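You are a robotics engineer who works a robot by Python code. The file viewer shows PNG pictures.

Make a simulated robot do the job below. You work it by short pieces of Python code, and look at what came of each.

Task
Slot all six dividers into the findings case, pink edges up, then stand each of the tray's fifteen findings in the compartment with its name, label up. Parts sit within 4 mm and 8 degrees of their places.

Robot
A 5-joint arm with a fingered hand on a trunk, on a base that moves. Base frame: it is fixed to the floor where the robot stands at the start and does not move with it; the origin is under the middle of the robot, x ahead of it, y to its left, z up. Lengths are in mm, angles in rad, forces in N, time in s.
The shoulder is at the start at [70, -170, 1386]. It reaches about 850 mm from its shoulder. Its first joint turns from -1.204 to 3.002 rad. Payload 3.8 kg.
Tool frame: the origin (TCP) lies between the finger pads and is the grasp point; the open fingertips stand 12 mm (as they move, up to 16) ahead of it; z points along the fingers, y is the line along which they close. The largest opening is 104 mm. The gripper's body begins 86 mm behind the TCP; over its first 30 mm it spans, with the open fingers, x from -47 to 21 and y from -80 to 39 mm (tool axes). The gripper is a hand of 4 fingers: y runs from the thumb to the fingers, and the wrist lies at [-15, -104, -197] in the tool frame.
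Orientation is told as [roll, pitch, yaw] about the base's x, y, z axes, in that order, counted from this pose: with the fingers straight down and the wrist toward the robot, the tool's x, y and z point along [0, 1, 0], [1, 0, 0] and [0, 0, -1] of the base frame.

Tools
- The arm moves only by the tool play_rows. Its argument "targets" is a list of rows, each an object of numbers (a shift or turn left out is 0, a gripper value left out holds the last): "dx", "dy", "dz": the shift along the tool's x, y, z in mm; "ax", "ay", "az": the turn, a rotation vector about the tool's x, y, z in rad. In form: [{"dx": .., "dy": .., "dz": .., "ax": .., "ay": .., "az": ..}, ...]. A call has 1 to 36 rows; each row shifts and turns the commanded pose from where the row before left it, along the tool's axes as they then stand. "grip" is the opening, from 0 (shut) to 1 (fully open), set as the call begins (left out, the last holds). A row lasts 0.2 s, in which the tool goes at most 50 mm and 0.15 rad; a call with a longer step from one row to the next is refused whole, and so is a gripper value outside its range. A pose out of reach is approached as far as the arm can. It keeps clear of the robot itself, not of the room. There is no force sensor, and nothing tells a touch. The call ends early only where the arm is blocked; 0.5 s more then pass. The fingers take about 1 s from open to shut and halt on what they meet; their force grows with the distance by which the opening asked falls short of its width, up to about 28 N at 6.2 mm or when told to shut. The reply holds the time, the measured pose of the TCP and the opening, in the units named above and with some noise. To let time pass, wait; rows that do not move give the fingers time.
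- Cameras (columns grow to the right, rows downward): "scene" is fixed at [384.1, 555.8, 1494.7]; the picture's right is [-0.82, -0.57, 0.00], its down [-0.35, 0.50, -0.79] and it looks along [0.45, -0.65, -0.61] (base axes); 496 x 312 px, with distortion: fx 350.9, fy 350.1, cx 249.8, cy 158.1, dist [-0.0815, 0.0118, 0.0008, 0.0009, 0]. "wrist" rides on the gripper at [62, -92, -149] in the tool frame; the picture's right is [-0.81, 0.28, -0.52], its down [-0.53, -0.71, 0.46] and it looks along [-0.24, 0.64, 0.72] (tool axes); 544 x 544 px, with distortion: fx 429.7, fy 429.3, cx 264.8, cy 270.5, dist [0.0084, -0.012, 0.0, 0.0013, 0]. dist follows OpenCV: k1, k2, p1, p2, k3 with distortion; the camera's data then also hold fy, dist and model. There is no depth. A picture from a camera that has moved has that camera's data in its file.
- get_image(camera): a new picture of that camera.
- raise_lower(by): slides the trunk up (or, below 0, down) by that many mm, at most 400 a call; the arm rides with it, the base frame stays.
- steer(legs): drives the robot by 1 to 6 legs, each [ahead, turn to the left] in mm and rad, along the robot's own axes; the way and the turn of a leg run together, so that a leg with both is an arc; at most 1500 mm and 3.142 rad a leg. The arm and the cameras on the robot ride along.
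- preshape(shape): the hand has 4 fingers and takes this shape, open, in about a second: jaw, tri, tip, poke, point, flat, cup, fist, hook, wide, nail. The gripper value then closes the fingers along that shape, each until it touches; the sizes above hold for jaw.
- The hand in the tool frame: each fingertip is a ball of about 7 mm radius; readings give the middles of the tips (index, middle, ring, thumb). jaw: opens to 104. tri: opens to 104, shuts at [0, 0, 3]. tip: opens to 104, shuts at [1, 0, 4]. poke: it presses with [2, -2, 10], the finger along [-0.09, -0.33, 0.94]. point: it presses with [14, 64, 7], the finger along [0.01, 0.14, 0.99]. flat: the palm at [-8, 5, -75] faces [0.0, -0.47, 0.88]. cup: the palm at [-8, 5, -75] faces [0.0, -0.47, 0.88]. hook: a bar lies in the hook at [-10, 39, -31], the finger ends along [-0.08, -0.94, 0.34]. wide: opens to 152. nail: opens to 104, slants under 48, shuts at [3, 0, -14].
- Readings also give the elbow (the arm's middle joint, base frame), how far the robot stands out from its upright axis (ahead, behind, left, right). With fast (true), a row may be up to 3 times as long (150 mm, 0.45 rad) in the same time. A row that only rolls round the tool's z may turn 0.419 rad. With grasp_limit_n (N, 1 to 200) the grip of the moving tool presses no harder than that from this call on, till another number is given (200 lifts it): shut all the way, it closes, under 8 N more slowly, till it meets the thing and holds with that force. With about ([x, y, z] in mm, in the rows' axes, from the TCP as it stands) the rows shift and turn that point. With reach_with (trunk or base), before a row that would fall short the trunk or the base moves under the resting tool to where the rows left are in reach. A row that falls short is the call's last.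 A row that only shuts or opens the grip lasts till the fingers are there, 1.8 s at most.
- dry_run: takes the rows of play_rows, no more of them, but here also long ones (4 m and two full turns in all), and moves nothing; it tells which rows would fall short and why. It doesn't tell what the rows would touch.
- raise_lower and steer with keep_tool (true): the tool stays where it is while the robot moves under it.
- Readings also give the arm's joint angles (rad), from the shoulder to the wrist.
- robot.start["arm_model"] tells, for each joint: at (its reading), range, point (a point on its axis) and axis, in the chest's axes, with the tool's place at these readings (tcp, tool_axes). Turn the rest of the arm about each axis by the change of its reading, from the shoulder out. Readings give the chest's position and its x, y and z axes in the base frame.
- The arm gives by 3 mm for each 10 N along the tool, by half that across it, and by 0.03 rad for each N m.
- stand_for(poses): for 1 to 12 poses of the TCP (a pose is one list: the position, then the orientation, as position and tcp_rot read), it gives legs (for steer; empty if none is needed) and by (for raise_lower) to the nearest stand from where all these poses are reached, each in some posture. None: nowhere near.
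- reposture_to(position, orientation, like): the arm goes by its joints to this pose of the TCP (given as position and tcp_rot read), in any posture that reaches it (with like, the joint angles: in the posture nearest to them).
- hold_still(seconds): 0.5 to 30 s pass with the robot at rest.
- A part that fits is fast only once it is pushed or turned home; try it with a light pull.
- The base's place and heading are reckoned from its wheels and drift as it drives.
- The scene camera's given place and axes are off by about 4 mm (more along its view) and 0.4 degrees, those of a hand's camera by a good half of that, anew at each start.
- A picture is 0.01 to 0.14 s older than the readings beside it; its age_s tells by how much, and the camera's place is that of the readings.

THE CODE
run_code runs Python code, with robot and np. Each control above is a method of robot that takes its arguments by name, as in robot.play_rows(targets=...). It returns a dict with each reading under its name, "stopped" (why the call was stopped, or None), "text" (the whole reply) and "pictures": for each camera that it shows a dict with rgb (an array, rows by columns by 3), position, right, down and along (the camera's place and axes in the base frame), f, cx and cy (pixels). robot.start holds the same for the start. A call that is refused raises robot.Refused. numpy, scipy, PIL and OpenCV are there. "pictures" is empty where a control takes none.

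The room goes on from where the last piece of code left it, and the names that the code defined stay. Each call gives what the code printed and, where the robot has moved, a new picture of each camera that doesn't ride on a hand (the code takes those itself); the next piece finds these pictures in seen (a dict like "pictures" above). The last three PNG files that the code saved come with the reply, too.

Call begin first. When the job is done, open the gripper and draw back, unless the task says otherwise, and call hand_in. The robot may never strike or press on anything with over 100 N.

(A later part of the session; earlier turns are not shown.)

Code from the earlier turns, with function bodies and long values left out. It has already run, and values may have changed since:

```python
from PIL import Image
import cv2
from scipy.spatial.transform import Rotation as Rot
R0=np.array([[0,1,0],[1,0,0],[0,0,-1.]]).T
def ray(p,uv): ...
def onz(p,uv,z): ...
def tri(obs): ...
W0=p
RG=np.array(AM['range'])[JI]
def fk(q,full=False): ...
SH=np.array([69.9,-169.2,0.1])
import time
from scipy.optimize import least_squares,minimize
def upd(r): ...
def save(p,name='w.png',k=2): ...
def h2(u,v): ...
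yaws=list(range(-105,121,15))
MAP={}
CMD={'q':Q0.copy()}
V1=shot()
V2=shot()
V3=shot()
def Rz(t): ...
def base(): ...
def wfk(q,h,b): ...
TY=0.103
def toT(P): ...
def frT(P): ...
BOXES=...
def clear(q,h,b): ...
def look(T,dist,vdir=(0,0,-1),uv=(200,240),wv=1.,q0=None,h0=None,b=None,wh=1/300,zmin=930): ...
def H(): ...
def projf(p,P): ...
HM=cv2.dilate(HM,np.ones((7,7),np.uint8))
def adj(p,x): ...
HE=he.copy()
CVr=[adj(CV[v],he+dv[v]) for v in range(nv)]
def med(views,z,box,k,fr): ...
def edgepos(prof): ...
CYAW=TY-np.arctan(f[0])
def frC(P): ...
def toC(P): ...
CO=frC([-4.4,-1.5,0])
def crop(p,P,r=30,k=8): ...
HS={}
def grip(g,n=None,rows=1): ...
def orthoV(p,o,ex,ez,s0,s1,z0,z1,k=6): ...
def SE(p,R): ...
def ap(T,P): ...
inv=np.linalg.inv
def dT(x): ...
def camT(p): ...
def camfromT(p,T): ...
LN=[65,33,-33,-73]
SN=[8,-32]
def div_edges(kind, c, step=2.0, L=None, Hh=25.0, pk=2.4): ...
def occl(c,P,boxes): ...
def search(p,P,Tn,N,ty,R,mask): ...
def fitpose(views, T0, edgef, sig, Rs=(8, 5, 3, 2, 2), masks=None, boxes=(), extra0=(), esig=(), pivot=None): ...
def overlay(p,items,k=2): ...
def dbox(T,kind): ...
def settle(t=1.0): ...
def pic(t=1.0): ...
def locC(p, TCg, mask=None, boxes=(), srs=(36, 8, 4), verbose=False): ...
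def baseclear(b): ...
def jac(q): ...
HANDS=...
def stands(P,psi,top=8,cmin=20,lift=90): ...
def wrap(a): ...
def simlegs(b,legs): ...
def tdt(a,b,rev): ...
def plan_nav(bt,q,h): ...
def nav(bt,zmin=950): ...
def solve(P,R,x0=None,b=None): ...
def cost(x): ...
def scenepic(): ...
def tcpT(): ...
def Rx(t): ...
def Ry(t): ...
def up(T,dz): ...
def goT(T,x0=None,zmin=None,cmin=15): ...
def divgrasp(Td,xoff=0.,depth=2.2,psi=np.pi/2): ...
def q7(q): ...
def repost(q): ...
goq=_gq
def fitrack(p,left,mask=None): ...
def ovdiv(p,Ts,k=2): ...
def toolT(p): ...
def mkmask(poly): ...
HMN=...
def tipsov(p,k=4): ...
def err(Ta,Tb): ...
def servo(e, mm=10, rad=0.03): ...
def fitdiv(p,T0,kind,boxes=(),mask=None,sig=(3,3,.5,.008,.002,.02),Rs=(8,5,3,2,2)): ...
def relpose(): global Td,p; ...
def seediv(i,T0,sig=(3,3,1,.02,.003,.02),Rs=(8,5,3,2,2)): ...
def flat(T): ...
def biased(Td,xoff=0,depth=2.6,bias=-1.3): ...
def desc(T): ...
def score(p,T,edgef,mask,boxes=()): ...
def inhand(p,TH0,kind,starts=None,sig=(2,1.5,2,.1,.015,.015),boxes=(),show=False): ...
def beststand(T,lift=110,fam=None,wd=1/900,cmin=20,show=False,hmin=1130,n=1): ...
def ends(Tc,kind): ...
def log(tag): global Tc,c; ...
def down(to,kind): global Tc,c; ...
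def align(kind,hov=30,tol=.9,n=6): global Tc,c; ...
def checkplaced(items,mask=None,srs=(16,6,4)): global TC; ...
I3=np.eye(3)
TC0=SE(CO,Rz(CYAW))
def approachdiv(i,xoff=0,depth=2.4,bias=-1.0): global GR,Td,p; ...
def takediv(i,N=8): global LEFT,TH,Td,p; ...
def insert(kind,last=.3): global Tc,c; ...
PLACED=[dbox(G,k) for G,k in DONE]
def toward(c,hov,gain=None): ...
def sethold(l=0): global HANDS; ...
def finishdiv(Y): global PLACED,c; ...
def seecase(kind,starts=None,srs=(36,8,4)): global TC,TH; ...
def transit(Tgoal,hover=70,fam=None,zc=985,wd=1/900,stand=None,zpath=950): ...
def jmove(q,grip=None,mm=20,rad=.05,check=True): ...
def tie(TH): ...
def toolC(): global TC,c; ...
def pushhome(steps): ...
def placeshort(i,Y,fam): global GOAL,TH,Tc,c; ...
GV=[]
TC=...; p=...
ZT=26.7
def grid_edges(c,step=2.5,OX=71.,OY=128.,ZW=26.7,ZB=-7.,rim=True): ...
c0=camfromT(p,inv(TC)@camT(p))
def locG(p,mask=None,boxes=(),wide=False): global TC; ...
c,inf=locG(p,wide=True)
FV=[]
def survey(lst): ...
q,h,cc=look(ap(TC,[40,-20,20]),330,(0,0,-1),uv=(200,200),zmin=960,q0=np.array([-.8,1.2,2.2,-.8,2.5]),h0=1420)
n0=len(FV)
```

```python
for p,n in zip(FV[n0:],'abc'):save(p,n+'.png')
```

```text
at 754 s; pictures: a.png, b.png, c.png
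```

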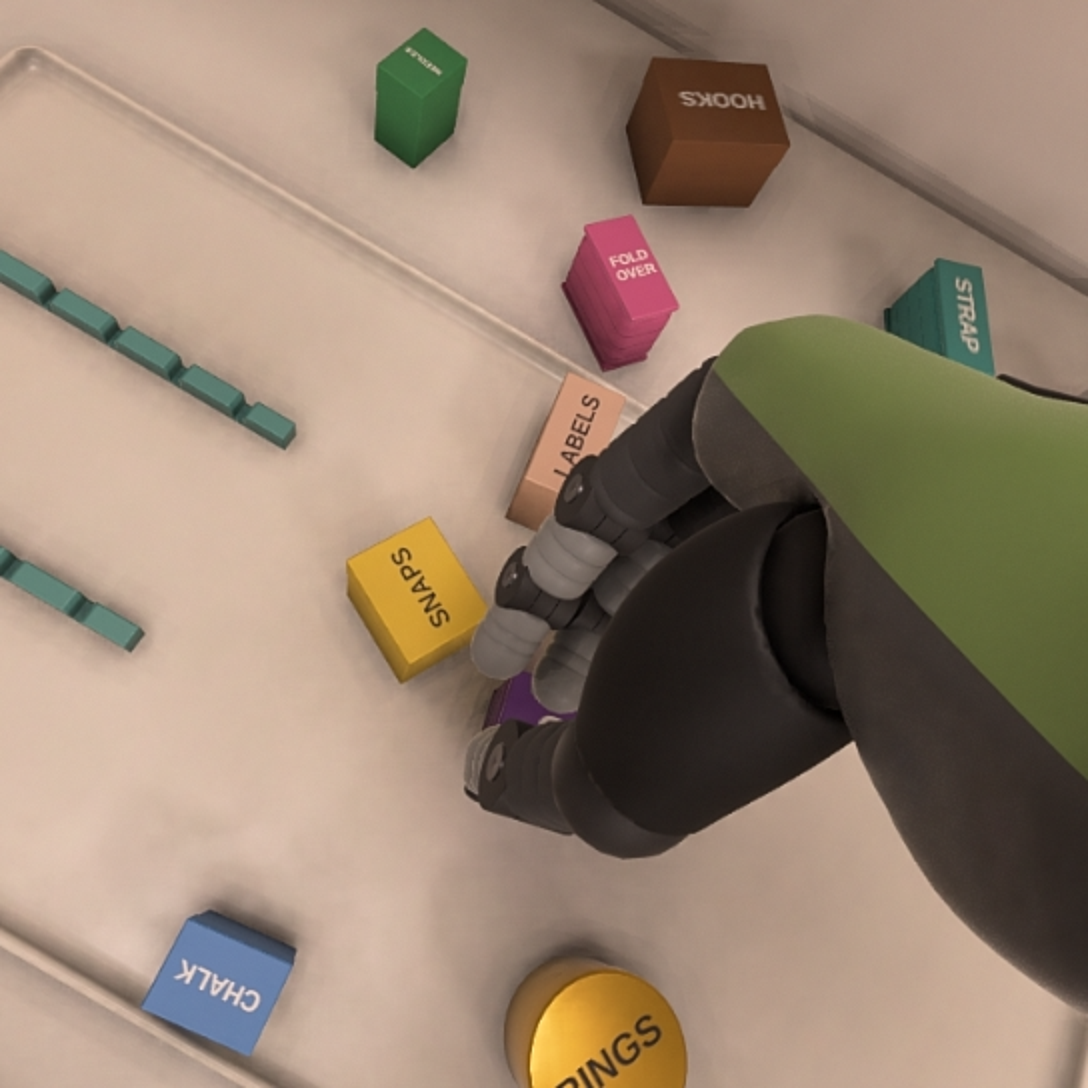

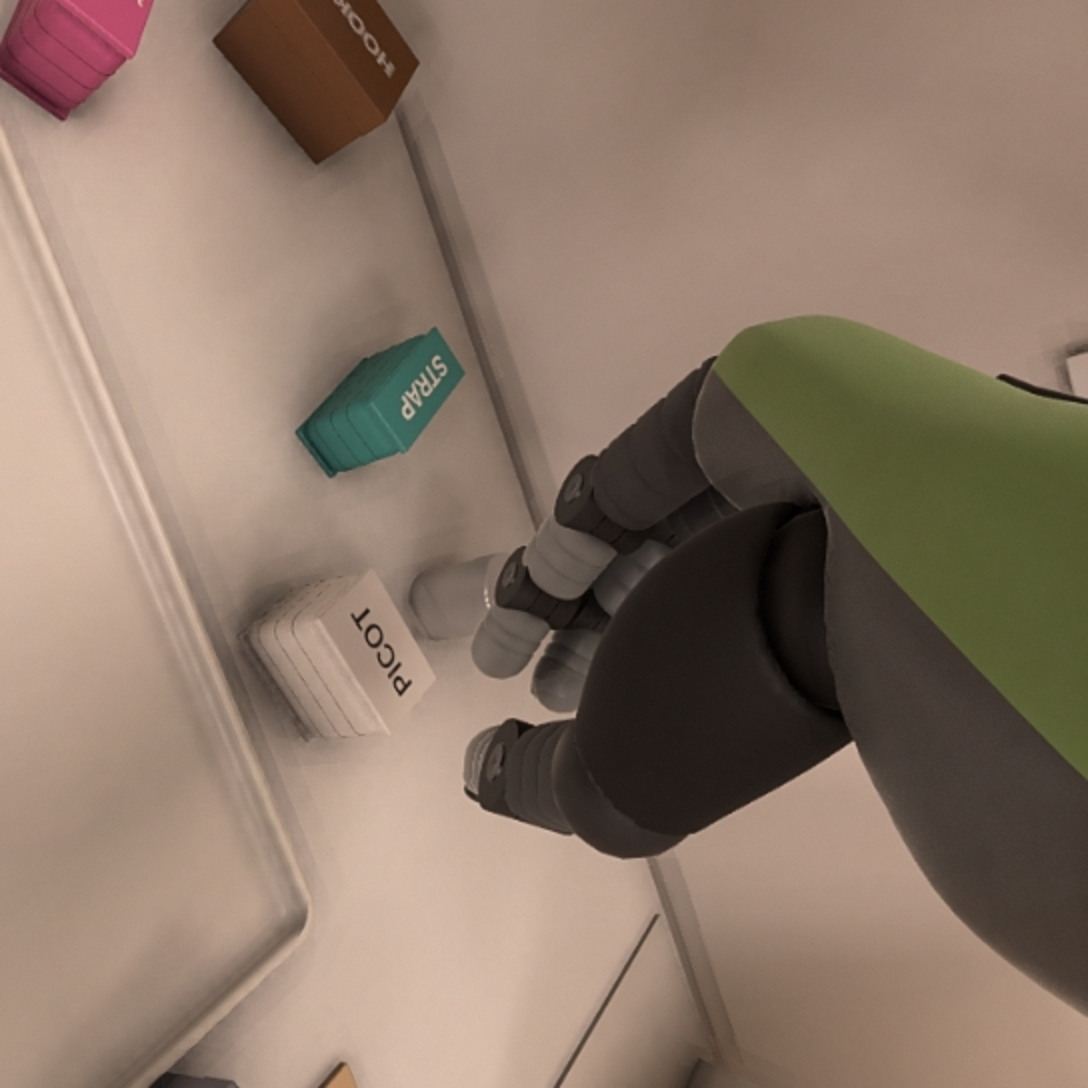

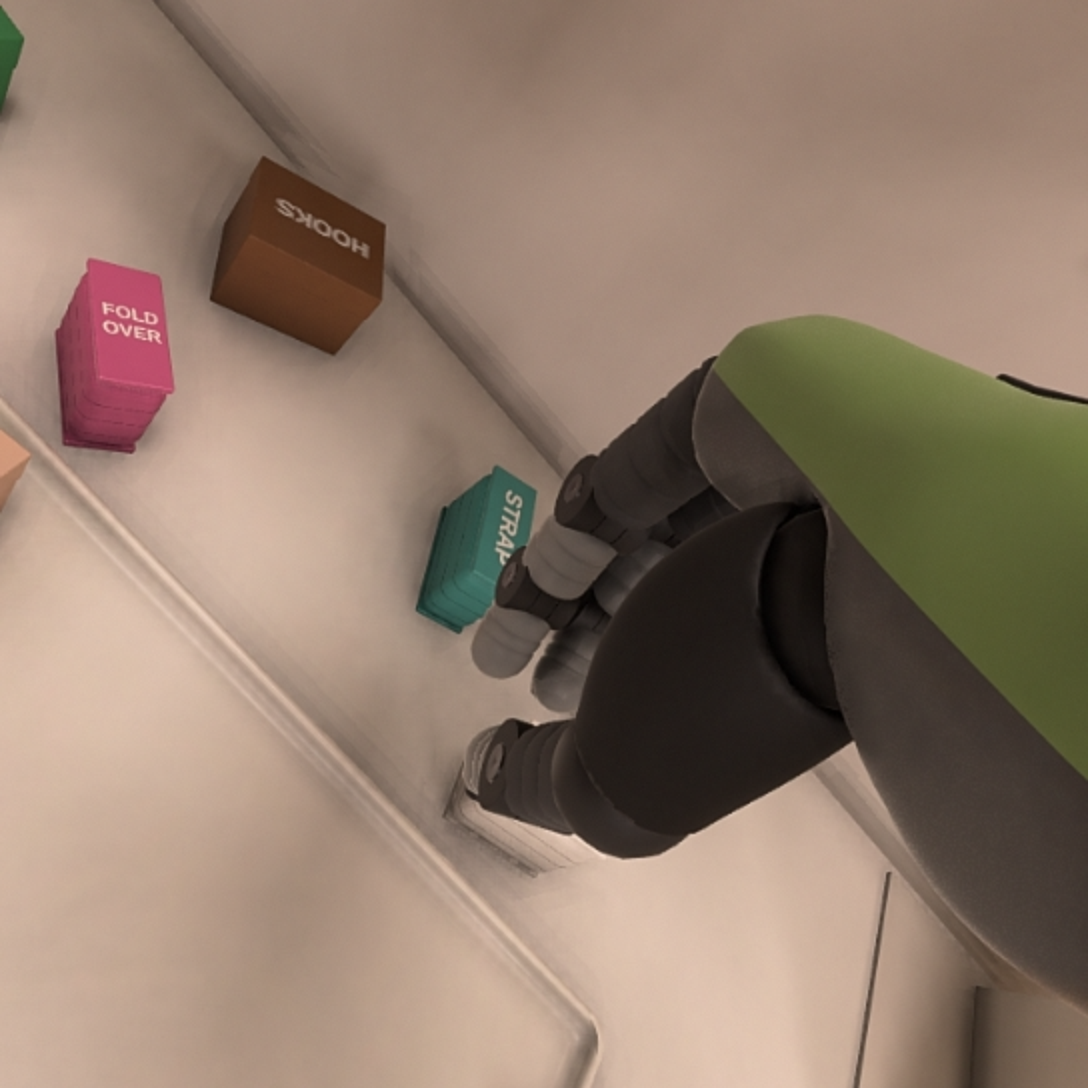

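```python
def box_edges(c,sx,sy,Hh,step=1.5,sides=True,base_=True):
    E=[];a,b=sx/2,sy/2
    def seg(p0,p1,n,m):
        p0=np.array(p0,float);p1=np.array(p1,float);l=np.linalg.norm(p1-p0)
        for t in np.linspace(.1,.9,m):E.append((p0+(p1-p0)*t,(p1-p0)/l,np.array(n,float),0))
    for s_ in(1,-1):
        seg((s_*a,-b,0),(s_*a,b,0),(s_,0,0),14);seg((-a,s_*b,0),(a,s_*b,0),(0,s_,0),14)
        if base_:
            if c[0]*s_>a+12: seg((s_*a,-b,-Hh),(s_*a,b,-Hh),(s_,0,0),12)
            if c[1]*s_>b+12: seg((-a,s_*b,-Hh),(a,s_*b,-Hh),(0,s_,0),12)
    if sides:
        for s1 in(1,-1):
            for s2 in(1,-1):
                v1=c[0]*s1>a;v2=c[1]*s2>b
                if v1!=v2: seg((s1*a,s2*b,0),(s1*a,s2*b,-Hh),(s1*v2,s2*v1,0),10)
    return [np.array(v) for v in zip(*E)]
def cyl_edges(c,d,Hh):
    E=[];r=d/2;th0=np.arctan2(c[1],c[0]);dist=np.hypot(c[0],c[1])
    for t in np.linspace(0,2*np.pi,48,endpoint=False):
        n=np.array([np.cos(t),np.sin(t),0]);E.append((r*n,np.array([-n[1],n[0],0]),n,0))
    if dist>r+15:
        al=np.arccos(r/dist)
        for t in np.linspace(-al*.9,al*.9,20)+th0:
            n=np.array([np.cos(t),np.sin(t),0]);E.append((r*n-[0,0,Hh],np.array([-n[1],n[0],0]),n,0))
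        for t in(th0-al,th0+al):
            n=np.array([np.cos(t),np.sin(t),0])
            for z in np.linspace(.1,.9,12):E.append((r*n-[0,0,Hh*z],np.array([0,0,1.]),n,0))
    return [np.array(v) for v in zip(*E)]
def m7(u,v): return ((u+.5)*544/760-.5,(v+.5)*544/760-.5)
INIT={'NEEDLES':(4,h2,[(423,27),(467,58),(420,97),(375,67)],(440,73),(407,50)),
'HOOKS':(4,h2,[(654,57),(765,64),(789,143),(669,139)],(762,102),(682,98)),
'FOLD':(4,h2,[(584,226),(632,215),(679,307),(622,322)],(610,263),(648,256)),
'SNAPS':(4,h2,[(346,561),(431,517),(488,608),(400,657)],(440,620),(403,555)),
'CHALK':(4,h2,[(192,917),(296,951),(251,1054),(142,1009)],(258,1000),(178,970)),
'LABELS':(4,h2,[(567,373),(625,395),(584,498),(523,480)],(562,470),(592,398)),
'STRAP':(5,h2,[(436,328),(465,371),(406,451),(371,401)],(438,362),(410,415)),
'PICOT':(5,h2,[(373,568),(436,678),(388,732),(320,615)],(403,690),(360,615)),
'BAND':(2,m7,[(164,87),(250,49),(265,82),(173,122)],(240,75),(187,90)),
'PLUSH':(0,m7,[(162,277),(218,266),(231,343),(172,359)],(217,307),(173,316)),
'CLASPS':(0,m7,[(307,229),(369,195),(392,228),(328,263)],(325,243),(372,214))}
ONTRAY={'SNAPS','CHALK','LABELS','BAND','RINGS'}
IT={}
for n,(vi_,f,cs,a,b) in INIT.items():
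    z=34+(3 if n in ONTRAY else 0);v=FV[vi_];P=np.array([onz(v,f(*uv),z) for uv in cs]);d=onz(v,f(*b),z)-onz(v,f(*a),z)
    yaw=np.arctan2(d[1],d[0])+np.pi/2
    e=P[1]-P[0]+P[2]-P[3];ya=np.arctan2(e[1],e[0]);yaw=yaw+((ya-yaw+np.pi/4)%(np.pi/2)-np.pi/4)
    T=SE(P.mean(0),Rz(yaw));L=np.abs(ap(inv(T),P)).mean(0)*2
    T,inf=fitpose([v],T,lambda c,sx,sy,Hh:box_edges(c,sx,sy,Hh),[2,2,.3,.001,.001,.05],masks=[HMN],extra0=[L[0],L[1],41],esig=[2,2,3],Rs=(5,3,2,2))
    IT[n]=dict(T=T,sx=inf['extra'][0],sy=inf['extra'][1],H=inf['extra'][2],cyl=False);print(n,T[:3,3],round(np.degrees(np.arctan2(T[1,0],T[0,0]))),inf['extra'],inf['n'],round(inf['med'],2))
```

```text
NEEDLES [470.571 131.793  34.004] 173 [31.475 23.356 40.251] 96 0.16
HOOKS [542.488  17.917  34.009] -143 [46.454 56.558 41.579] 93 0.07
FOLD [435.603  12.54   34.019] 52 [46.486 22.413 40.454] 100 0.09
SNAPS [274.853  17.523  37.001] 152 [32.02  35.412 39.261] 78 0.08
CHALK [147.675   3.931  37.007] -174 [23.606 32.186 42.561] 88 0.09
LABELS [354.073  -3.299  37.027] 98 [23.312 50.373 40.241] 49 0.2
STRAP [ 506.341 -122.969   34.006] -66 [21.748 54.898 42.221] 99 0.05
PICOT [ 440.116 -202.894   33.998] -166 [29.526 45.933 36.818] 94 0.14
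BAND [256.095 -57.443  37.017] -167 [31.013 56.975 40.723] 88 0.06
PLUSH [-23.599 248.942  34.007] -124 [45.288 29.956 43.499] 98 0.12
CLASPS [ 63.114 220.625  34.006] 76 [23.784 39.523 40.078] 100 0.08
at 754 s; pictures: none, as the robot has not moved
```

```python
def inC(p,T=TC0): return camfromT(p,inv(T)@camT(p))
ALLV=[(v,HMN) for v in FV+GV]+[(inC(v),HM) for v in CVr]+[(inC(adj(HS[k],HE)),HM) for k in[('tip',0.04)]]
def ef_of(it,**k):
    return (lambda c:cyl_edges(c,it['sx'],it['H'])) if it['cyl'] else (lambda c:box_edges(c,it['sx'],it['sy'],it['H'],**k))
def ibox(it,T=None,g=0):
    T=it['T'] if T is None else T;f=.85 if it['cyl'] else 1
    return(T@SE([0,0,-it['H']/2],I3),[it['sx']/2*f+g,it['sy']/2*f+g,it['H']/2+g])
def mkcyl(P,d,yaw=0): return dict(T=SE(P,Rz(yaw)),sx=d,sy=d,H=41,cyl=True)
def txtyaw(v,f,a,b,z):
    d=onz(v,f(*b),z)-onz(v,f(*a),z);return np.arctan2(d[1],d[0])+np.pi/2
IT['RINGS']=mkcyl(onz(FV[2],m7(311,181),37),46,txtyaw(FV[2],m7,(300,205),(320,155),37))
c1=inC(adj(V1,HE));c3=inC(adj(V3,HE));cw=inC(adj(W0,HE))
IT['THREAD']=mkcyl(onz(inC(adj(V2,HE)),h2(960,53),34),22)
IT['SLIDERS']=mkcyl(onz(c3,h2(977,1006),34),30)
print(IT['THREAD']['T'][:3,3],IT['SLIDERS']['T'][:3,3],onz(cw,(251,27),34))
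Image.fromarray(np.hstack([crop(cw,onz(cw,(248,38),20),35,7),crop(c3,IT['SLIDERS']['T'][:3,3],35,7),crop(inC(adj(V2,HE)),IT['THREAD']['T'][:3,3],35,7)])).save('b.png')
def visible(v,m,P):
    uv=projf(v,P)[0];d=(P-v['position'])@v['along']
    return d>50 and 25<uv[0]<520 and 25<uv[1]<520 and not m[int(uv[1]),int(uv[0])] and np.linalg.norm(P-v['position'])<520
for n,it in IT.items():
    vs=[(v,m) for v,m in ALLV if visible(v,m,it['T'][:3,3]) and visible(v,m,it['T'][:3,3]-[0,0,30])]
    if not vs: print(n,'no views');continue
    bx=[ibox(o) for k_,o in IT.items() if k_!=n]
    if it['cyl']: T,inf=fitpose([v for v,m in vs],it['T'],lambda c,d,Hh:cyl_edges(c,d,Hh),[3,3,2,.001,.001,.0001],masks=[m for v,m in vs],boxes=bx,extra0=[it['sx'],it['H']],esig=[2,3],Rs=(8,5,3,2,2));ex=inf['extra'][[0,0,1]]
    else: T,inf=fitpose([v for v,m in vs],it['T'],lambda c,sx,sy,Hh:box_edges(c,sx,sy,Hh),[2,2,2,.001,.001,.05],masks=[m for v,m in vs],boxes=bx,extra0=[it['sx'],it['sy'],41],esig=[2,2,3],Rs=(6,4,3,2,2));ex=inf['extra']
    it.update(T=T,sx=ex[0],sy=ex[1],H=ex[2]);print(n,len(vs),T[:3,3],round(np.degrees(np.arctan2(T[1,0],T[0,0]))),ex,inf['n'],round(inf['med'],2))
def ovit(v,its,k=2): return overlay(v,[(ap(it['T'],ef_of(it)(ap(inv(it['T']),v['position']))[0]),(0,255,255)) for it in its],k)
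Image.fromarray(ovit(FV[4],IT.values())).save('a.png')
```

```text
[  90.295 -174.928   34.   ] [ 513.745 -209.437   34.   ] [ 331.084 -295.862   34.   ]
NEEDLES 1 [470.592 131.807  33.984] 173 [31.46  23.365 40.268] 96 0.15
HOOKS 2 [544.09   17.915  32.244] -143 [46.846 57.193 41.383] 182 0.29
FOLD 2 [434.262  11.507  34.557] 52 [46.137 22.224 40.82 ] 193 0.29
SNAPS 5 [272.537  14.118  38.161] 152 [31.847 36.952 41.142] 408 0.34
CHALK 17 [145.149   3.993  39.509] -175 [23.761 31.622 40.627] 1501 0.17
LABELS 1 [354.253  -5.805  36.538] 98 [23.979 48.66  41.419] 84 0.11
STRAP 2 [ 503.352 -123.227   36.341] -66 [21.495 54.424 41.807] 167 0.1
PICOT 1 [ 440.27  -202.944   33.838] -166 [29.547 45.975 36.852] 94 0.14
BAND 4 [253.419 -57.039  39.634] -167 [31.117 58.356 40.335] 296 0.18
PLUSH 12 [-23.745 249.049  32.916] -123 [46.914 30.769 40.37 ] 1106 0.4
CLASPS 10 [ 63.051 220.95   33.505] 76 [23.894 39.514 40.65 ] 974 0.21
RINGS 9 [ 177.176 -103.155   39.636] 63 [47.222 47.222 40.665] 786 0.33
THREAD 1 [  88.968 -181.189   33.913] 0 [23.647 23.647 42.011] 74 0.1
SLIDERS no views
at 754 s; pictures: b.png, a.png
```

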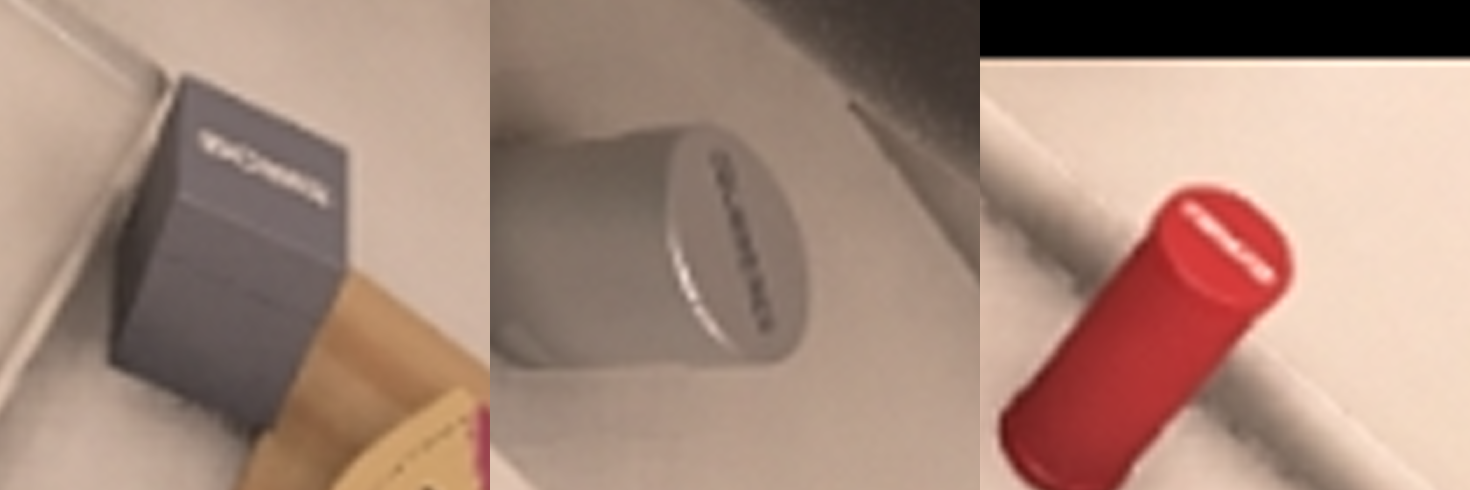

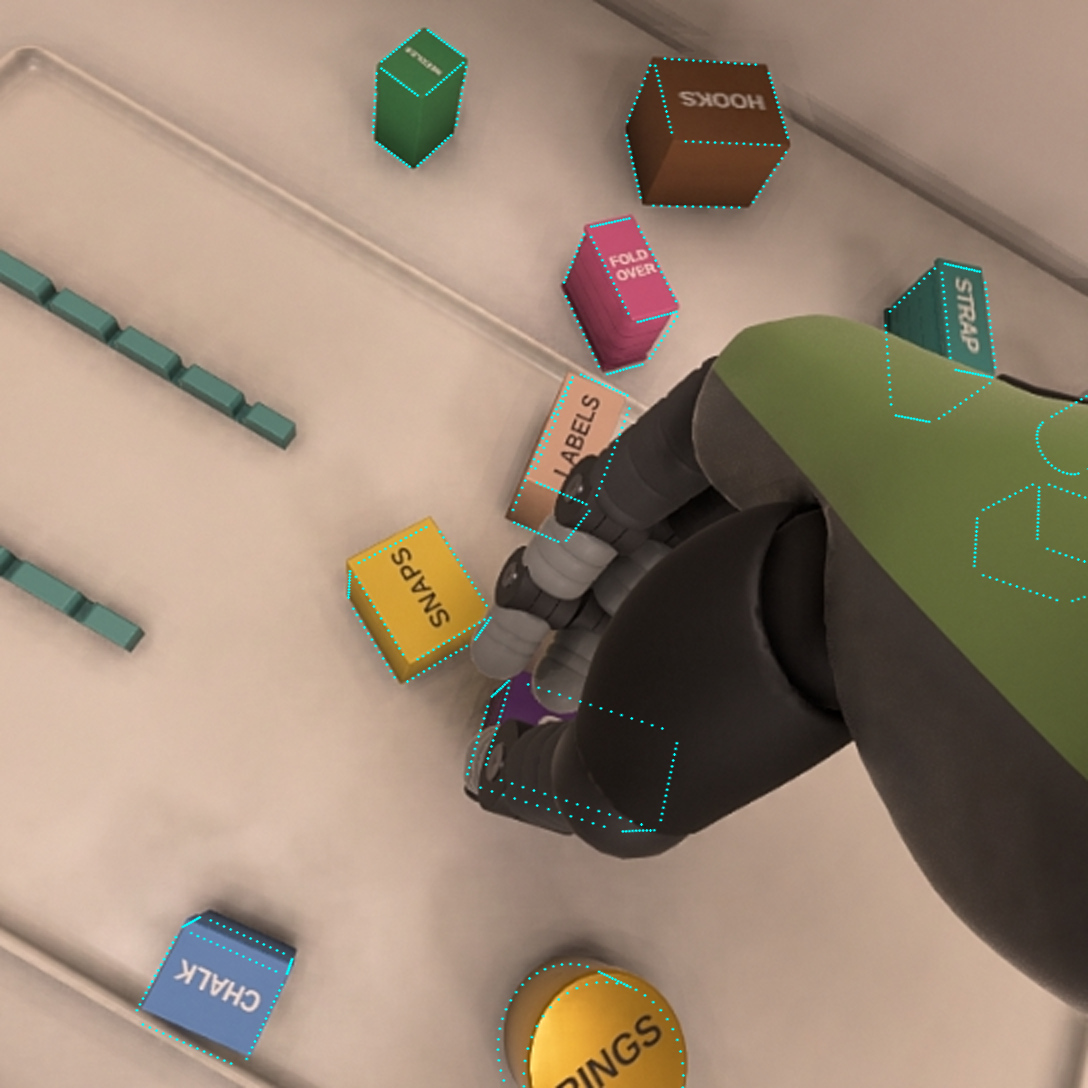

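```python
r=upd(robot.steer(legs=[[-130,0]]));print(r['stopped'],base())
survey([((331,-296,20),(.8,-.5,-1),330,(200,200),2.4)]);save(FV[-1],'a.png')
q,h,cc=look(frT([700,0,1120]),480,(1,0,.12),uv=(220,200),zmin=960,q0=CMD['q'],h0=1200);print(q,h,cc,wfk(q,h,base())[0])
goq(q,h,zmin=940,cmin=30);p=pic();SHV=camfromT(p,TC0@inv(TC)@camT(p));save(p,'b.png')
```

```text
None [319.4   -42.8     0.547]
2.0 [  74.167 -249.749  241.558] [ 0.754 -0.34  -0.562]
[-0.527  2.486  2.226 -1.195  2.521] 1112.4817209497246 0.5253372006163916 [ 998.721  -30.094 1052.342]
at 768 s; pictures: scene, a.png, b.png
```

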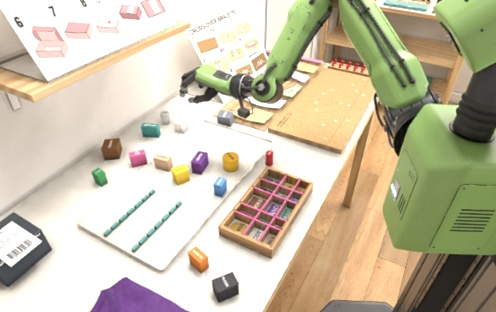

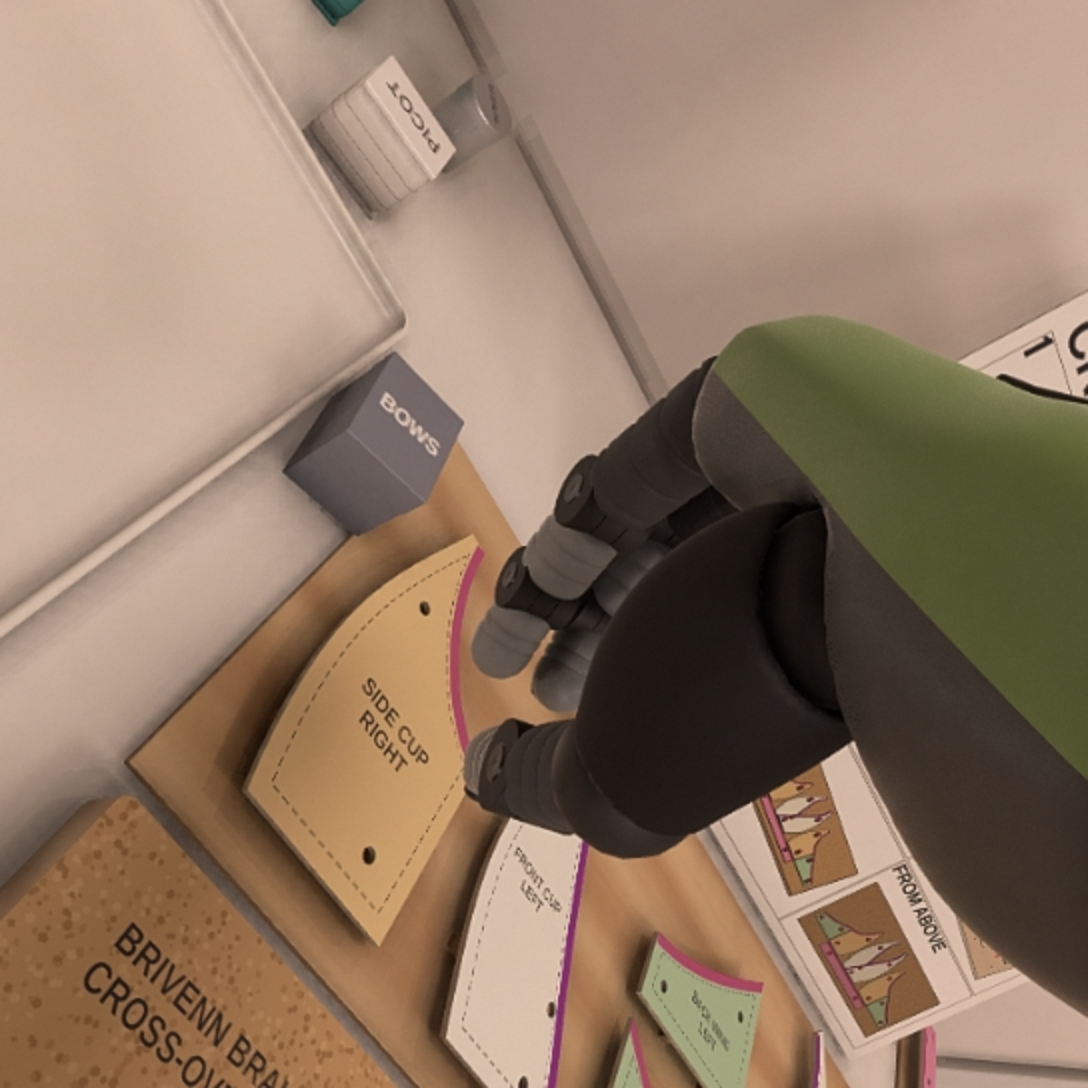

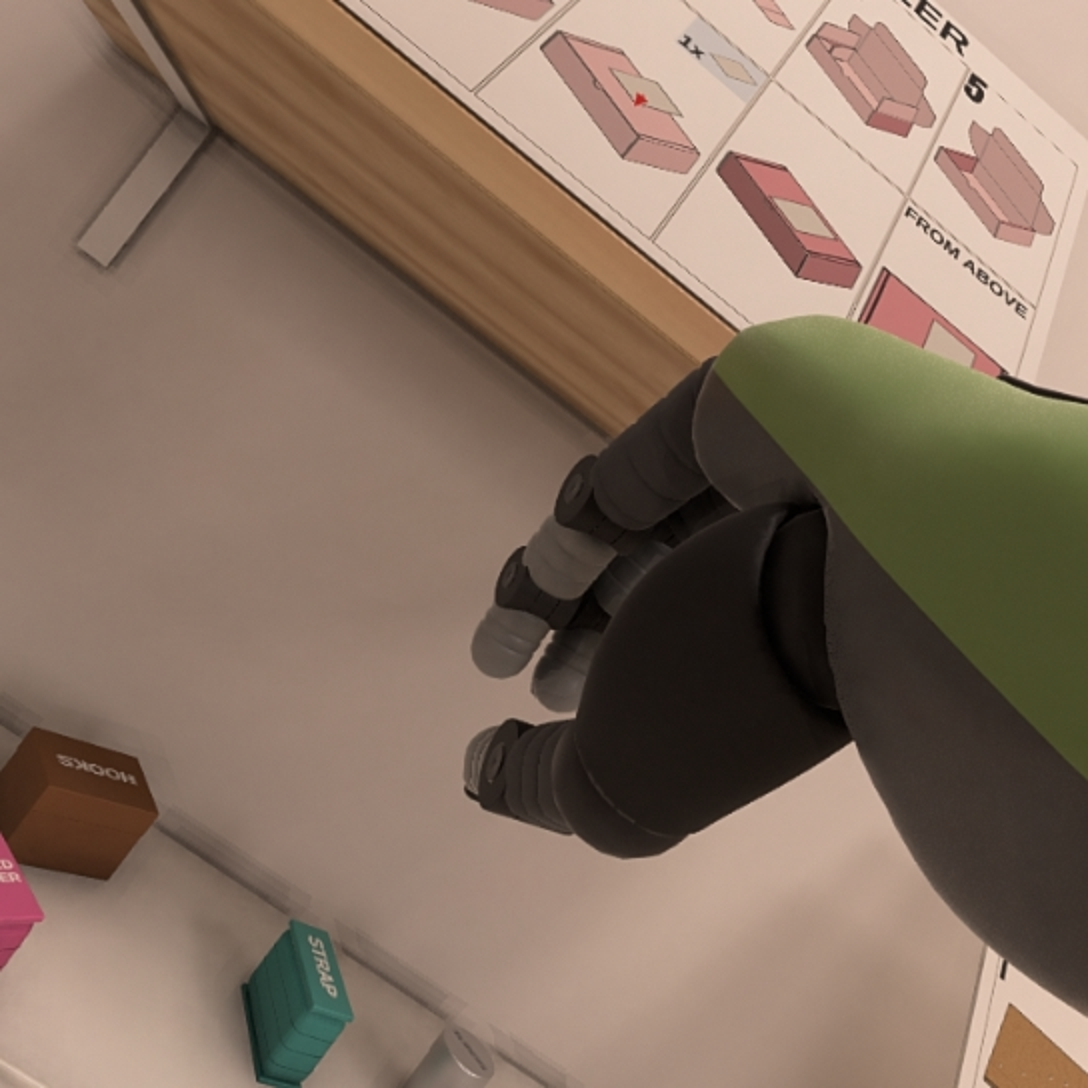

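```python
def onX(p,uv,X):
    o,d=ray(p,uv);o=toT(o);d=d@Rz(TY);return o+d*(X-o[0])/d[0]
for X in(730,745,760): print(X,onX(SHV,h2(215,128),X),onX(SHV,h2(605,438),X),onX(SHV,h2(93,257),X))
print([toT(onz(SHV,h2(*uv),1164)) for uv in[(272,0),(700,365)]])
print([toT(ap(TC0,onz(FV[4],h2(*uv),-7))) for uv in[(600,0),(800,122),(1080,292)]],[toT(ap(TC0,onz(FV[4],h2(*uv),-7))) for uv in[(625,0),(1088,270)]])
print(tri([(SHV,h2(93,257)),(adj(V1,HE),h2(410,250))]),toT(tri([(SHV,h2(93,257)),(adj(V1,HE),h2(410,250))])[0]))
v=FV[-1];P=np.array([onz(v,h2(*uv),33.5) for uv in[(394,351),(465,422),(427,503),(347,430)]]);yaw=txtyaw(v,h2,(385,400),(435,450),33.5)
e=P[1]-P[0]+P[2]-P[3];ya=np.arctan2(e[1],e[0]);yaw=yaw+((ya-yaw+np.pi/4)%(np.pi/2)-np.pi/4)
IT['BOWS']=dict(T=SE(P.mean(0),Rz(yaw)),sx=48,sy=40,H=40.5,cyl=False);print(P.mean(0),np.degrees(yaw),np.abs(ap(inv(IT['BOWS']['T']),P)).mean(0)*2)
COLS=[(93,48),(49,24),(0,58),(-53,32),(-97,40)];ROWS=[(36,48),(-12,32),(-48,24)]
NAMES=[['RINGS','FOLD','HOOKS','PLUSH','BOWS'],['PICOT','NEEDLES','BAND','SLIDERS','SNAPS'],['LABELS','THREAD','STRAP','CHALK','CLASPS']]
CELL={}
for i in range(3):
    for j in range(5):
        n=NAMES[i][j];CELL[n]=(ROWS[i][0],COLS[j][0]);it=IT[n];dd=1.0 if n in('FOLD','PLUSH','PICOT','BAND','STRAP') else .5
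        it.update(sx=ROWS[i][1]-dd,sy=COLS[j][1]-dd,H=40.5);it['T'][2,3]=39.5 if n in ONTRAY else 33.5
IT['SLIDERS']['T']=SE(IT['SLIDERS']['T'][:3,3],Rz(txtyaw(c3,h2,(970,982),(985,1030),33.5)))
cv2_=inC(adj(V2,HE));IT['THREAD']['T']=SE(IT['THREAD']['T'][:3,3],Rz(txtyaw(cv2_,h2,(948,43),(972,63),33.5)))
print(onz(SHV,h2(467,1054),CO[2]+33.5),toC(onz(SHV,h2(467,1054),CO[2]+33.5)),onz(v,h2(490,103),33.5))
for n,it in IT.items():print(n,it['T'][:3,3].round(),round(np.degrees(np.arctan2(it['T'][1,0],it['T'][0,0]))),it['sx'],it['sy'])
```

```text
730 [ 730.     163.812 1157.875] [ 730.    -118.276 1158.381] [ 730.     172.908 1058.885]
745 [ 745.     170.039 1160.341] [ 745.    -120.27  1160.862] [ 745.     179.4   1058.467]
760 [ 760.     176.266 1162.806] [ 760.    -122.263 1163.343] [ 760.     185.892 1058.048]
[array([ 505.943,   80.725, 1164.   ]), array([ 514.459, -100.79 , 1164.   ])]
[array([720.008,  78.571, 821.188]), array([717.906, -44.382, 821.188]), array([ 715.45 , -217.961,  821.188])] [array([729.673,  67.997, 821.188]), array([ 733.117, -218.699,  821.188])]
(array([1298.478,  251.334, 1058.682]), [4.7, 4.7]) [ 728.575  177.363 1058.682]
[ 326.053 -303.09    33.5  ] 21.246807938409066 [47.324 42.712  0.   ]
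[1229.9   -168.333  861.688] [ 512.814 -209.989   33.5  ] [ 514.004 -208.345   33.5  ]
NEEDLES [471. 132.  34.] 173 31.5 23.5
HOOKS [544.  18.  34.] -143 47.5 57.5
FOLD [434.  12.  34.] 52 47.0 23.0
SNAPS [273.  14.  40.] 152 31.5 39.5
CHALK [145.   4.  40.] -175 23.5 31.5
LABELS [354.  -6.  40.] 98 23.5 47.5
STRAP [ 503. -123.   34.] -66 23.0 57.0
PICOT [ 440. -203.   34.] -166 31.0 47.0
BAND [253. -57.  40.] -167 31.0 57.0
PLUSH [-24. 249.  34.] -123 47.0 31.0
CLASPS [ 63. 221.  34.] 76 23.5 39.5
RINGS [ 177. -103.   40.] 63 47.5 47.5
THREAD [  89. -181.   34.] 3 23.5 23.5
SLIDERS [ 514. -209.   34.] -35 31.5 31.5
BOWS [ 326. -303.   34.] 21 47.5 39.5
at 768 s; pictures: none, as the robot has not moved
```

```python
BOXES['shelf']=([503,-280,1156],[800,255,1650]);BOXES['brk1']=([715,160,1050],[800,205,1170]);BOXES['brk2']=([715,-240,1050],[800,-190,1170])
BOXES['brk3']=([530,160,1148],[800,205,1170]);BOXES['brk4']=([530,-240,1148],[800,-190,1170])
HANDS0=np.array([[-5,-35,-105,36],[-10,15,-85,32],[-14,-72,-152,38],[62,-92,-149,26],[70,-110,-170,24],[-5,40,-45,24],[0,-42,-50,20],[0,42,-15,16],[0,-42,-15,14]],float);sethold(0)
def spheres(q,h,b):
    p,R,ps,ax=fk(q,True);el,wr=ps[2],ps[3]
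    P=np.vstack([SH+np.outer([.3,.65,1],el-SH),el+np.outer([.2,.4,.6,.8,1],wr-el),p+HANDS[:,:3]@R.T])
    return P@Rz(b[2]).T+[b[0],b[1],h],np.r_[60,60,60,48,46,44,44,48,HANDS[:,3]]
def room(q,h,b,skip=('table',)):
    return min(v for k,v in clear(q,h,b).items() if k not in skip)
def graspT(P,psi,roll=0.,al=-.03): return SE(P,Rz(psi)@R0@Ry(roll)@Rx(al))
def optstand(P,psi,lift=45,nst=10,rollmax=.35,wr=1.,al=-.03):
    P=np.array(P,float);c=[]
    for yw in yaws:
        th=wrap(psi-np.radians(yw));Z=Rz(th)
        if abs(wrap(th-.8))>1.3:continue
        for (x,y),so in MAP[yw].items():
            for d,q in so:
                if 1060<P[2]+d<1440:
                    b=np.r_[(P-Z@[x,y,0])[:2],th];t=toT([b[0],b[1],0]);c.append((min(-t[0]-110*abs(np.sin(th-TY)),60)-max(0,t[1]-430),yw,q[1]>1.2,b,q,P[2]+d))
    c.sort(key=lambda t:-t[0]);seen_=set();sts=[]
    for o in c:
        k=(o[1],o[2],int(o[5]//150))
        if k not in seen_:seen_.add(k);sts.append(o)
        if len(sts)>=nst:break
    def un(x): return x[:5],x[5]*300,np.r_[x[6:8]*300,x[8]],x[9]
    def res(x):
        q,h,b,ro=un(x);p,R=wfk(q,h,b);T=graspT(P,psi,ro,al)
        mg=np.minimum(q-RG[:,0],RG[:,1]-q);sv=np.linalg.svd(jac(q),compute_uv=False)[-1]
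        return np.r_[(p-P),300*Rot.from_matrix(R@T[:3,:3].T).as_rotvec(),np.maximum(0,.17-mg)*25,max(0,65-baseclear(b))/8,max(0,30-room(q,h+lift,b))/5,max(0,30-room(q,h,b))/5,max(0,h+lift-1470)/10,max(0,1110-h)/20,max(0,35-sv)/12,ro*6*wr]
    out=[]
    for o in sts:
        x=least_squares(res,np.r_[o[4],o[5]/300,o[3][:2]/300,o[3][2],0],max_nfev=40).x;q,h,b,ro=un(x);r=res(x)
        out.append(dict(cost=float(r@r),q=q,h=h,b=b,roll=ro,pe=np.abs(r[:6]).max(),bc=baseclear(b),cl=room(q,h+lift,b),mg=np.minimum(q-RG[:,0],RG[:,1]-q).min(),sv=np.linalg.svd(jac(q),compute_uv=False)[-1]))
    return min(out,key=lambda o:o['cost']) if out else None
def iyaw(it): return np.arctan2(it['T'][1,0],it['T'][0,0])
def showst(o): return 'none' if o is None else 'cost %.1f roll %.2f bc %.0f cl %.0f mg %.2f sv %.0f h %.0f b %s q %s'%(o['cost'],o['roll'],o['bc'],o['cl'],o['mg'],o['sv'],o['h'],o['b'].round(2),o['q'].round(2))
t0=time.time();OPT={}
for n in('HOOKS','STRAP','SLIDERS','NEEDLES','PICOT','FOLD'):
    it=IT[n]
    for k in range(4):
        ps=wrap(iyaw(it)+k*np.pi/2)
        if ps<-1.3 or ps>2.3:continue
        o=optstand(ap(TC0,it['T'][:3,3]-[0,0,3]),ps+CYAW,nst=5);OPT[n,k]=o;print(n,k,round(np.degrees(ps)),showst(o))
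print(time.time()-t0)
```

```text
HOOKS 1 -53 cost 4.6 roll 0.33 bc 156 cl 26 mg 0.55 sv 39 h 1232 b [352.92  68.16   0.94] q [ 0.73  0.81  0.58 -1.    1.43]
HOOKS 2 37 cost 9.1 roll -0.46 bc 91 cl 24 mg 0.17 sv 37 h 1180 b [351.94 180.09   1.43] q [-0.97  1.3   0.2   0.6   1.6 ]
HOOKS 3 127 cost 24.8 roll -0.73 bc 50 cl 29 mg 0.49 sv 36 h 1085 b [433.75 -81.21   1.29] q [-0.63  1.6   0.53  1.3   0.45]
STRAP 0 -66 cost 4.5 roll 0.34 bc 113 cl 27 mg 0.81 sv 47 h 1348 b [418.12  72.13   0.79] q [ 0.32  0.75  0.85 -1.01  1.79]
STRAP 1 24 cost 7.6 roll -0.43 bc 65 cl 25 mg 0.25 sv 58 h 1228 b [407.69 273.01   1.06] q [-0.91  1.32  0.42  0.47  1.5 ]
STRAP 2 114 cost 11.8 roll -0.54 bc 65 cl 25 mg 0.34 sv 29 h 1106 b [ 426.72 -451.6     1.68] q [-0.74  1.57  0.38  1.06  0.92]
SLIDERS 0 -35 cost 4.0 roll 0.32 bc 65 cl 27 mg 0.42 sv 35 h 1393 b [ 445.47 -400.03    1.35] q [ 0.4   0.76  0.45 -0.7   1.73]
SLIDERS 1 55 cost 0.0 roll 0.01 bc 65 cl 30 mg 0.17 sv 35 h 1154 b [ 426.04 -474.41    1.69] q [-0.98  1.53  0.38  0.82  2.06]
NEEDLES 2 -7 cost 1.5 roll 0.18 bc 65 cl 27 mg 0.45 sv 35 h 1307 b [ 425.16 -267.8     1.43] q [ 0.71  0.7   0.48 -0.83  1.15]
NEEDLES 3 83 cost 8.7 roll -0.47 bc 131 cl 26 mg 0.18 sv 43 h 1201 b [313.58 137.45   1.46] q [-0.73  1.3   0.21  1.04  0.92]
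PICOT 2 14 cost 0.0 roll -0.00 bc 66 cl 37 mg 0.28 sv 35 h 1228 b [ 438.77 -677.46    1.5 ] q [ 0.99  0.74  0.32 -0.86  0.63]
PICOT 3 104 cost 0.1 roll -0.03 bc 65 cl 29 mg 0.27 sv 36 h 1110 b [ 439.81 -495.75    1.54] q [-0.89  1.74  0.56  1.21  1.44]
FOLD 0 52 cost 1.5 roll -0.19 bc 65 cl 28 mg 0.30 sv 59 h 1353 b [ 377.42 -190.99    1.79] q [-0.85  1.13  0.69  0.23  1.65]
FOLD 3 -38 cost 0.0 roll -0.00 bc 191 cl 33 mg 0.31 sv 38 h 1365 b [315.32 133.48   0.91] q [ 0.61  0.75  0.34 -0.76  1.11]
85.5520248413086
at 768 s; pictures: none, as the robot has not moved
```

```python
import inspect
def optstand(P,psi,lift=28,nst=5,wr=1.5,al=-.03,mar=24,seeds=()):
    P=np.array(P,float);c=[]
    for yw in yaws:
        th=wrap(psi-np.radians(yw));Z=Rz(th)
        if abs(wrap(th-.8))>1.3:continue
        for (x,y),so in MAP[yw].items():
            for d,q in so:
                if 1060<P[2]+d<1440:
                    b=np.r_[(P-Z@[x,y,0])[:2],th];t=toT([b[0],b[1],0]);c.append((min(-t[0]-110*abs(np.sin(th-TY)),60)-max(0,t[1]-430),yw,q[1]>1.2,b,q,P[2]+d))
    c.sort(key=lambda t:-t[0]);seen_=set();sts=[(0,0,0,o['b'],o['q'],o['h']) for o in seeds]
    for o in c:
        if len(sts)>=nst+len(seeds):break
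        k=(o[1],o[2],int(o[5]//150))
        if k not in seen_:seen_.add(k);sts.append(o)
    def un(x): return x[:5],x[5]*300,np.r_[x[6:8]*300,x[8]],x[9]
    def res(x):
        q,h,b,ro=un(x);p,R=wfk(q,h,b);T=graspT(P,psi,ro,al)
        mg=np.minimum(q-RG[:,0],RG[:,1]-q);sv=np.linalg.svd(jac(q),compute_uv=False)[-1]
        return np.r_[(p-P),300*Rot.from_matrix(R@T[:3,:3].T).as_rotvec(),np.maximum(0,.17-mg)*25,max(0,.45-q[2])*8,max(0,65-baseclear(b))/8,max(0,mar-room(q,h+lift,b))/3,max(0,h+lift-1470)/10,max(0,1110-h)/20,max(0,35-sv)/12,ro*6*wr]
    out=[]
    for o in sts:
        x=least_squares(res,np.r_[o[4],o[5]/300,o[3][:2]/300,o[3][2],0],max_nfev=40).x;q,h,b,ro=un(x);r=res(x)
        out.append(dict(cost=float(r@r),q=q,h=h,b=b,roll=ro,pe=np.abs(r[:6]).max(),bc=baseclear(b),cl=room(q,h+lift,b),mg=np.minimum(q-RG[:,0],RG[:,1]-q).min(),sv=np.linalg.svd(jac(q),compute_uv=False)[-1]))
    return min(out,key=lambda o:o['cost']) if out else None
for (n,k),o0 in list(OPT.items()):
    it=IT[n];ps=wrap(iyaw(it)+k*np.pi/2)
    if ps>1.9:continue
    o=optstand(ap(TC0,it['T'][:3,3]-[0,0,3]),ps+CYAW,nst=3,seeds=[o0]);OPT[n,k]=o;print(n,k,round(np.degrees(ps)),showst(o))
```

```text
HOOKS 1 -53 cost 0.0 roll 0.00 bc 111 cl 24 mg 0.55 sv 35 h 1235 b [393.26 169.05   0.9 ] q [ 0.72  0.87  0.58 -1.21  1.17]
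HOOKS 2 37 cost 3.9 roll -0.01 bc 99 cl 19 mg 0.14 sv 31 h 1128 b [371.55   8.73   1.33] q [-1.01  1.63  0.4   0.81  2.11]
STRAP 0 -66 cost 0.0 roll 0.00 bc 94 cl 24 mg 0.54 sv 35 h 1238 b [455.6  325.1    0.49] q [ 0.75  0.83  0.58 -1.13  1.04]
STRAP 1 24 cost 0.6 roll -0.04 bc 96 cl 22 mg 0.19 sv 53 h 1211 b [382.35  86.6    1.17] q [-0.96  1.43  0.47  0.67  1.95]
SLIDERS 0 -35 cost 0.5 roll 0.07 bc 75 cl 23 mg 0.46 sv 47 h 1361 b [ 438.39 -342.93    1.27] q [ 0.51  0.77  0.5  -0.96  1.43]
SLIDERS 1 55 cost 0.0 roll 0.00 bc 68 cl 39 mg 0.17 sv 44 h 1168 b [ 427.09 -465.89    1.65] q [-0.98  1.55  0.47  0.74  2.04]
NEEDLES 2 -7 cost 0.0 roll 0.00 bc 70 cl 35 mg 0.47 sv 42 h 1329 b [ 413.23 -202.16    1.43] q [ 0.63  0.75  0.5  -0.91  1.07]
NEEDLES 3 83 cost 1.5 roll -0.00 bc 96 cl 22 mg 0.26 sv 26 h 1106 b [369.25  89.35   1.3 ] q [-0.89  1.66  0.41  1.32  1.47]
PICOT 2 14 cost 0.0 roll -0.00 bc 146 cl 50 mg 0.17 sv 64 h 1262 b [326.2  -65.55   1.39] q [-0.98  1.26  0.45  0.51  2.14]
PICOT 3 104 cost 0.0 roll -0.00 bc 65 cl 26 mg 0.21 sv 44 h 1173 b [ 425.76 -343.2     1.52] q [-0.94  1.52  0.45  1.36  1.21]
FOLD 0 52 cost 0.0 roll -0.00 bc 65 cl 30 mg 0.17 sv 57 h 1233 b [ 370.49 -322.64    1.89] q [-0.98  1.35  0.45  0.59  2.09]
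FOLD 3 -38 cost 0.0 roll 0.00 bc 110 cl 46 mg 0.42 sv 44 h 1424 b [374.53 -68.65   1.26] q [ 0.38  0.74  0.46 -0.92  1.53]
at 768 s; pictures: none, as the robot has not moved
```

```python
PV={10:[(300,222),(278,238),(249,282),(235,322),(246,339),(270,354),(288,357),(285,358),(240,364),(230,380),(236,400),(285,420),(315,430),(342,420)],
31:[(305,212),(283,232),(255,277),(242,300),(255,320),(280,338),(293,340),(286,380),(235,383),(224,402),(235,427),(285,442),(312,452),(342,430)],
61:[(312,205),(295,218),(268,248),(252,278),(265,296),(288,313),(303,316),(272,398),(222,416),(210,440),(218,463),(275,480),(320,463),(352,438)],
100:[(320,198),(303,208),(278,228),(267,253),(280,268),(300,285),(320,287),(268,395),(215,440),(190,495),(192,527),(272,505),(315,458),(345,440)]}
def hmask(p):
    f=np.array(p['st']['fingertips']);op=(f[0,1]+f[1,1])/2-f[3,1]-14;ks=sorted(PV);A=np.array([PV[k] for k in ks],float)
    V=[[np.interp(op,ks,A[:,i,j]) for j in(0,1)] for i in range(A.shape[1])]
    m=np.zeros((544,544),np.uint8);cv2.fillPoly(m,[np.round([(544,190),(500,182),(410,152),(375,158),(356,175)]+V+[(425,383),(440,425),(470,465),(544,515)]).astype(np.int32)],1)
    return cv2.dilate(m,np.ones((7,7),np.uint8))
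INCASE={}
def others(n,T=None): 
    T=TC if T is None else T
    return [ibox(o,T@o['T']) for k_,o in IT.items() if k_!=n]
def seeitem(n,T0,wide=False,p=None):
    it=IT[n];p=p or pic();m=hmask(p);ef=ef_of(it);res=[]
    D=T0@inv(it['T']);bx=[ibox(o,D@o['T']) for k_,o in IT.items() if k_!=n]
    T0=SE([T0[0,3],T0[1,3],CO[2]+it['T'][2,3]],T0[:3,:3])
    for dx,dy in([(a,b) for a in(-6,0,6) for b in(-6,0,6)] if wide else[(0,0)]):
        T,inf=fitpose([p],SE([dx,dy,0],I3)@T0,ef,[4,4,.7,.002,.002,1e-4 if it['cyl'] else .04],masks=[m],boxes=bx,Rs=(8,5,3,2,2) if wide else(5,3,2,2))
        inf['sc']=score(p,T,ef,m,bx);res.append((inf['sc'],T,inf))
    sc,T,inf=max(res,key=lambda t:t[0]);print('  see',n,inf['n'],round(inf['med'],2),round(sc),'shift',(T[:3,3]-T0[:3,3]).round(1),'sd',inf['sd'][:2].round(2))
    return p,flat(T)
def ovT(p,n,T,k=2): return overlay(p,[(ap(T,ef_of(IT[n])(ap(inv(T),p['position']))[0]),(0,255,255))],k)
DEPTH=2.6
def igrasp(T,k,roll=0.,depth=None):
    return graspT(ap(T,[0,0,-(DEPTH if depth is None else depth)]),np.arctan2(T[1,0],T[0,0])+k*np.pi/2,roll)
def wid(n,k): return IT[n]['sx'] if k%2==0 else IT[n]['sy']
def lineup(n,k,hovs=(32,22,22),wide=True,T0=None):
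    global p,Ti
    p,Ti=seeitem(n,TC@IT[n]['T'] if T0 is None else T0,wide)
    for hov in hovs:
        e=err(up(igrasp(Ti,k),hov),toolT(p))
        if np.abs(e[:2]).max()<.7 and abs(e[2])<4 and np.abs(e[3:]).max()<.012 and hov==hovs[-1]:break
        servo(e);p,Ti=seeitem(n,Ti)
    print('  left',err(igrasp(Ti,k),toolT(p)))
    Image.fromarray(ovT(p,n,Ti)).save('a.png')
def approach(n,k,fam='out'):
    transit(igrasp(TC@IT[n]['T'],k),hover=60,fam=fam);grip((wid(n,k)+13)/102,rows=2);lineup(n,k)
r=upd(robot.steer(legs=[[-120,0]]));print(r['stopped'])
goq(np.array([-0.92,2.1,2.0,-0.1,1.6]),1370,zmin=940)
approach('CLASPS',0)
```

```text
None
stand [249.095 -90.629   1.166] [  -0.779    2.249    1.975   -0.194    2.054 1152.133] (500, -325, 15) [  0.28 114.91 247.98]
nav [[0.0, -0.09], [39.38, 0.0], [0.0, 0.71]] err [ 0.205 -0.671  0.001]
  see CLASPS 84 0.22 47 shift [ 1.9 -0.2 -0.3] sd [0.22 0.14]
  see CLASPS 74 0.11 49 shift [ 0.6 -0.7 -0.2] sd [0.22 0.13]
  see CLASPS 74 0.21 45 shift [-0.7 -0.7  0.5] sd [0.21 0.14]
  see CLASPS 71 0.17 45 shift [1.3 1.  0.2] sd [0.22 0.13]
  left [  0.092  -0.838 -21.555  -0.004  -0.003   0.001]
at 794 s; pictures: scene, a.png
```

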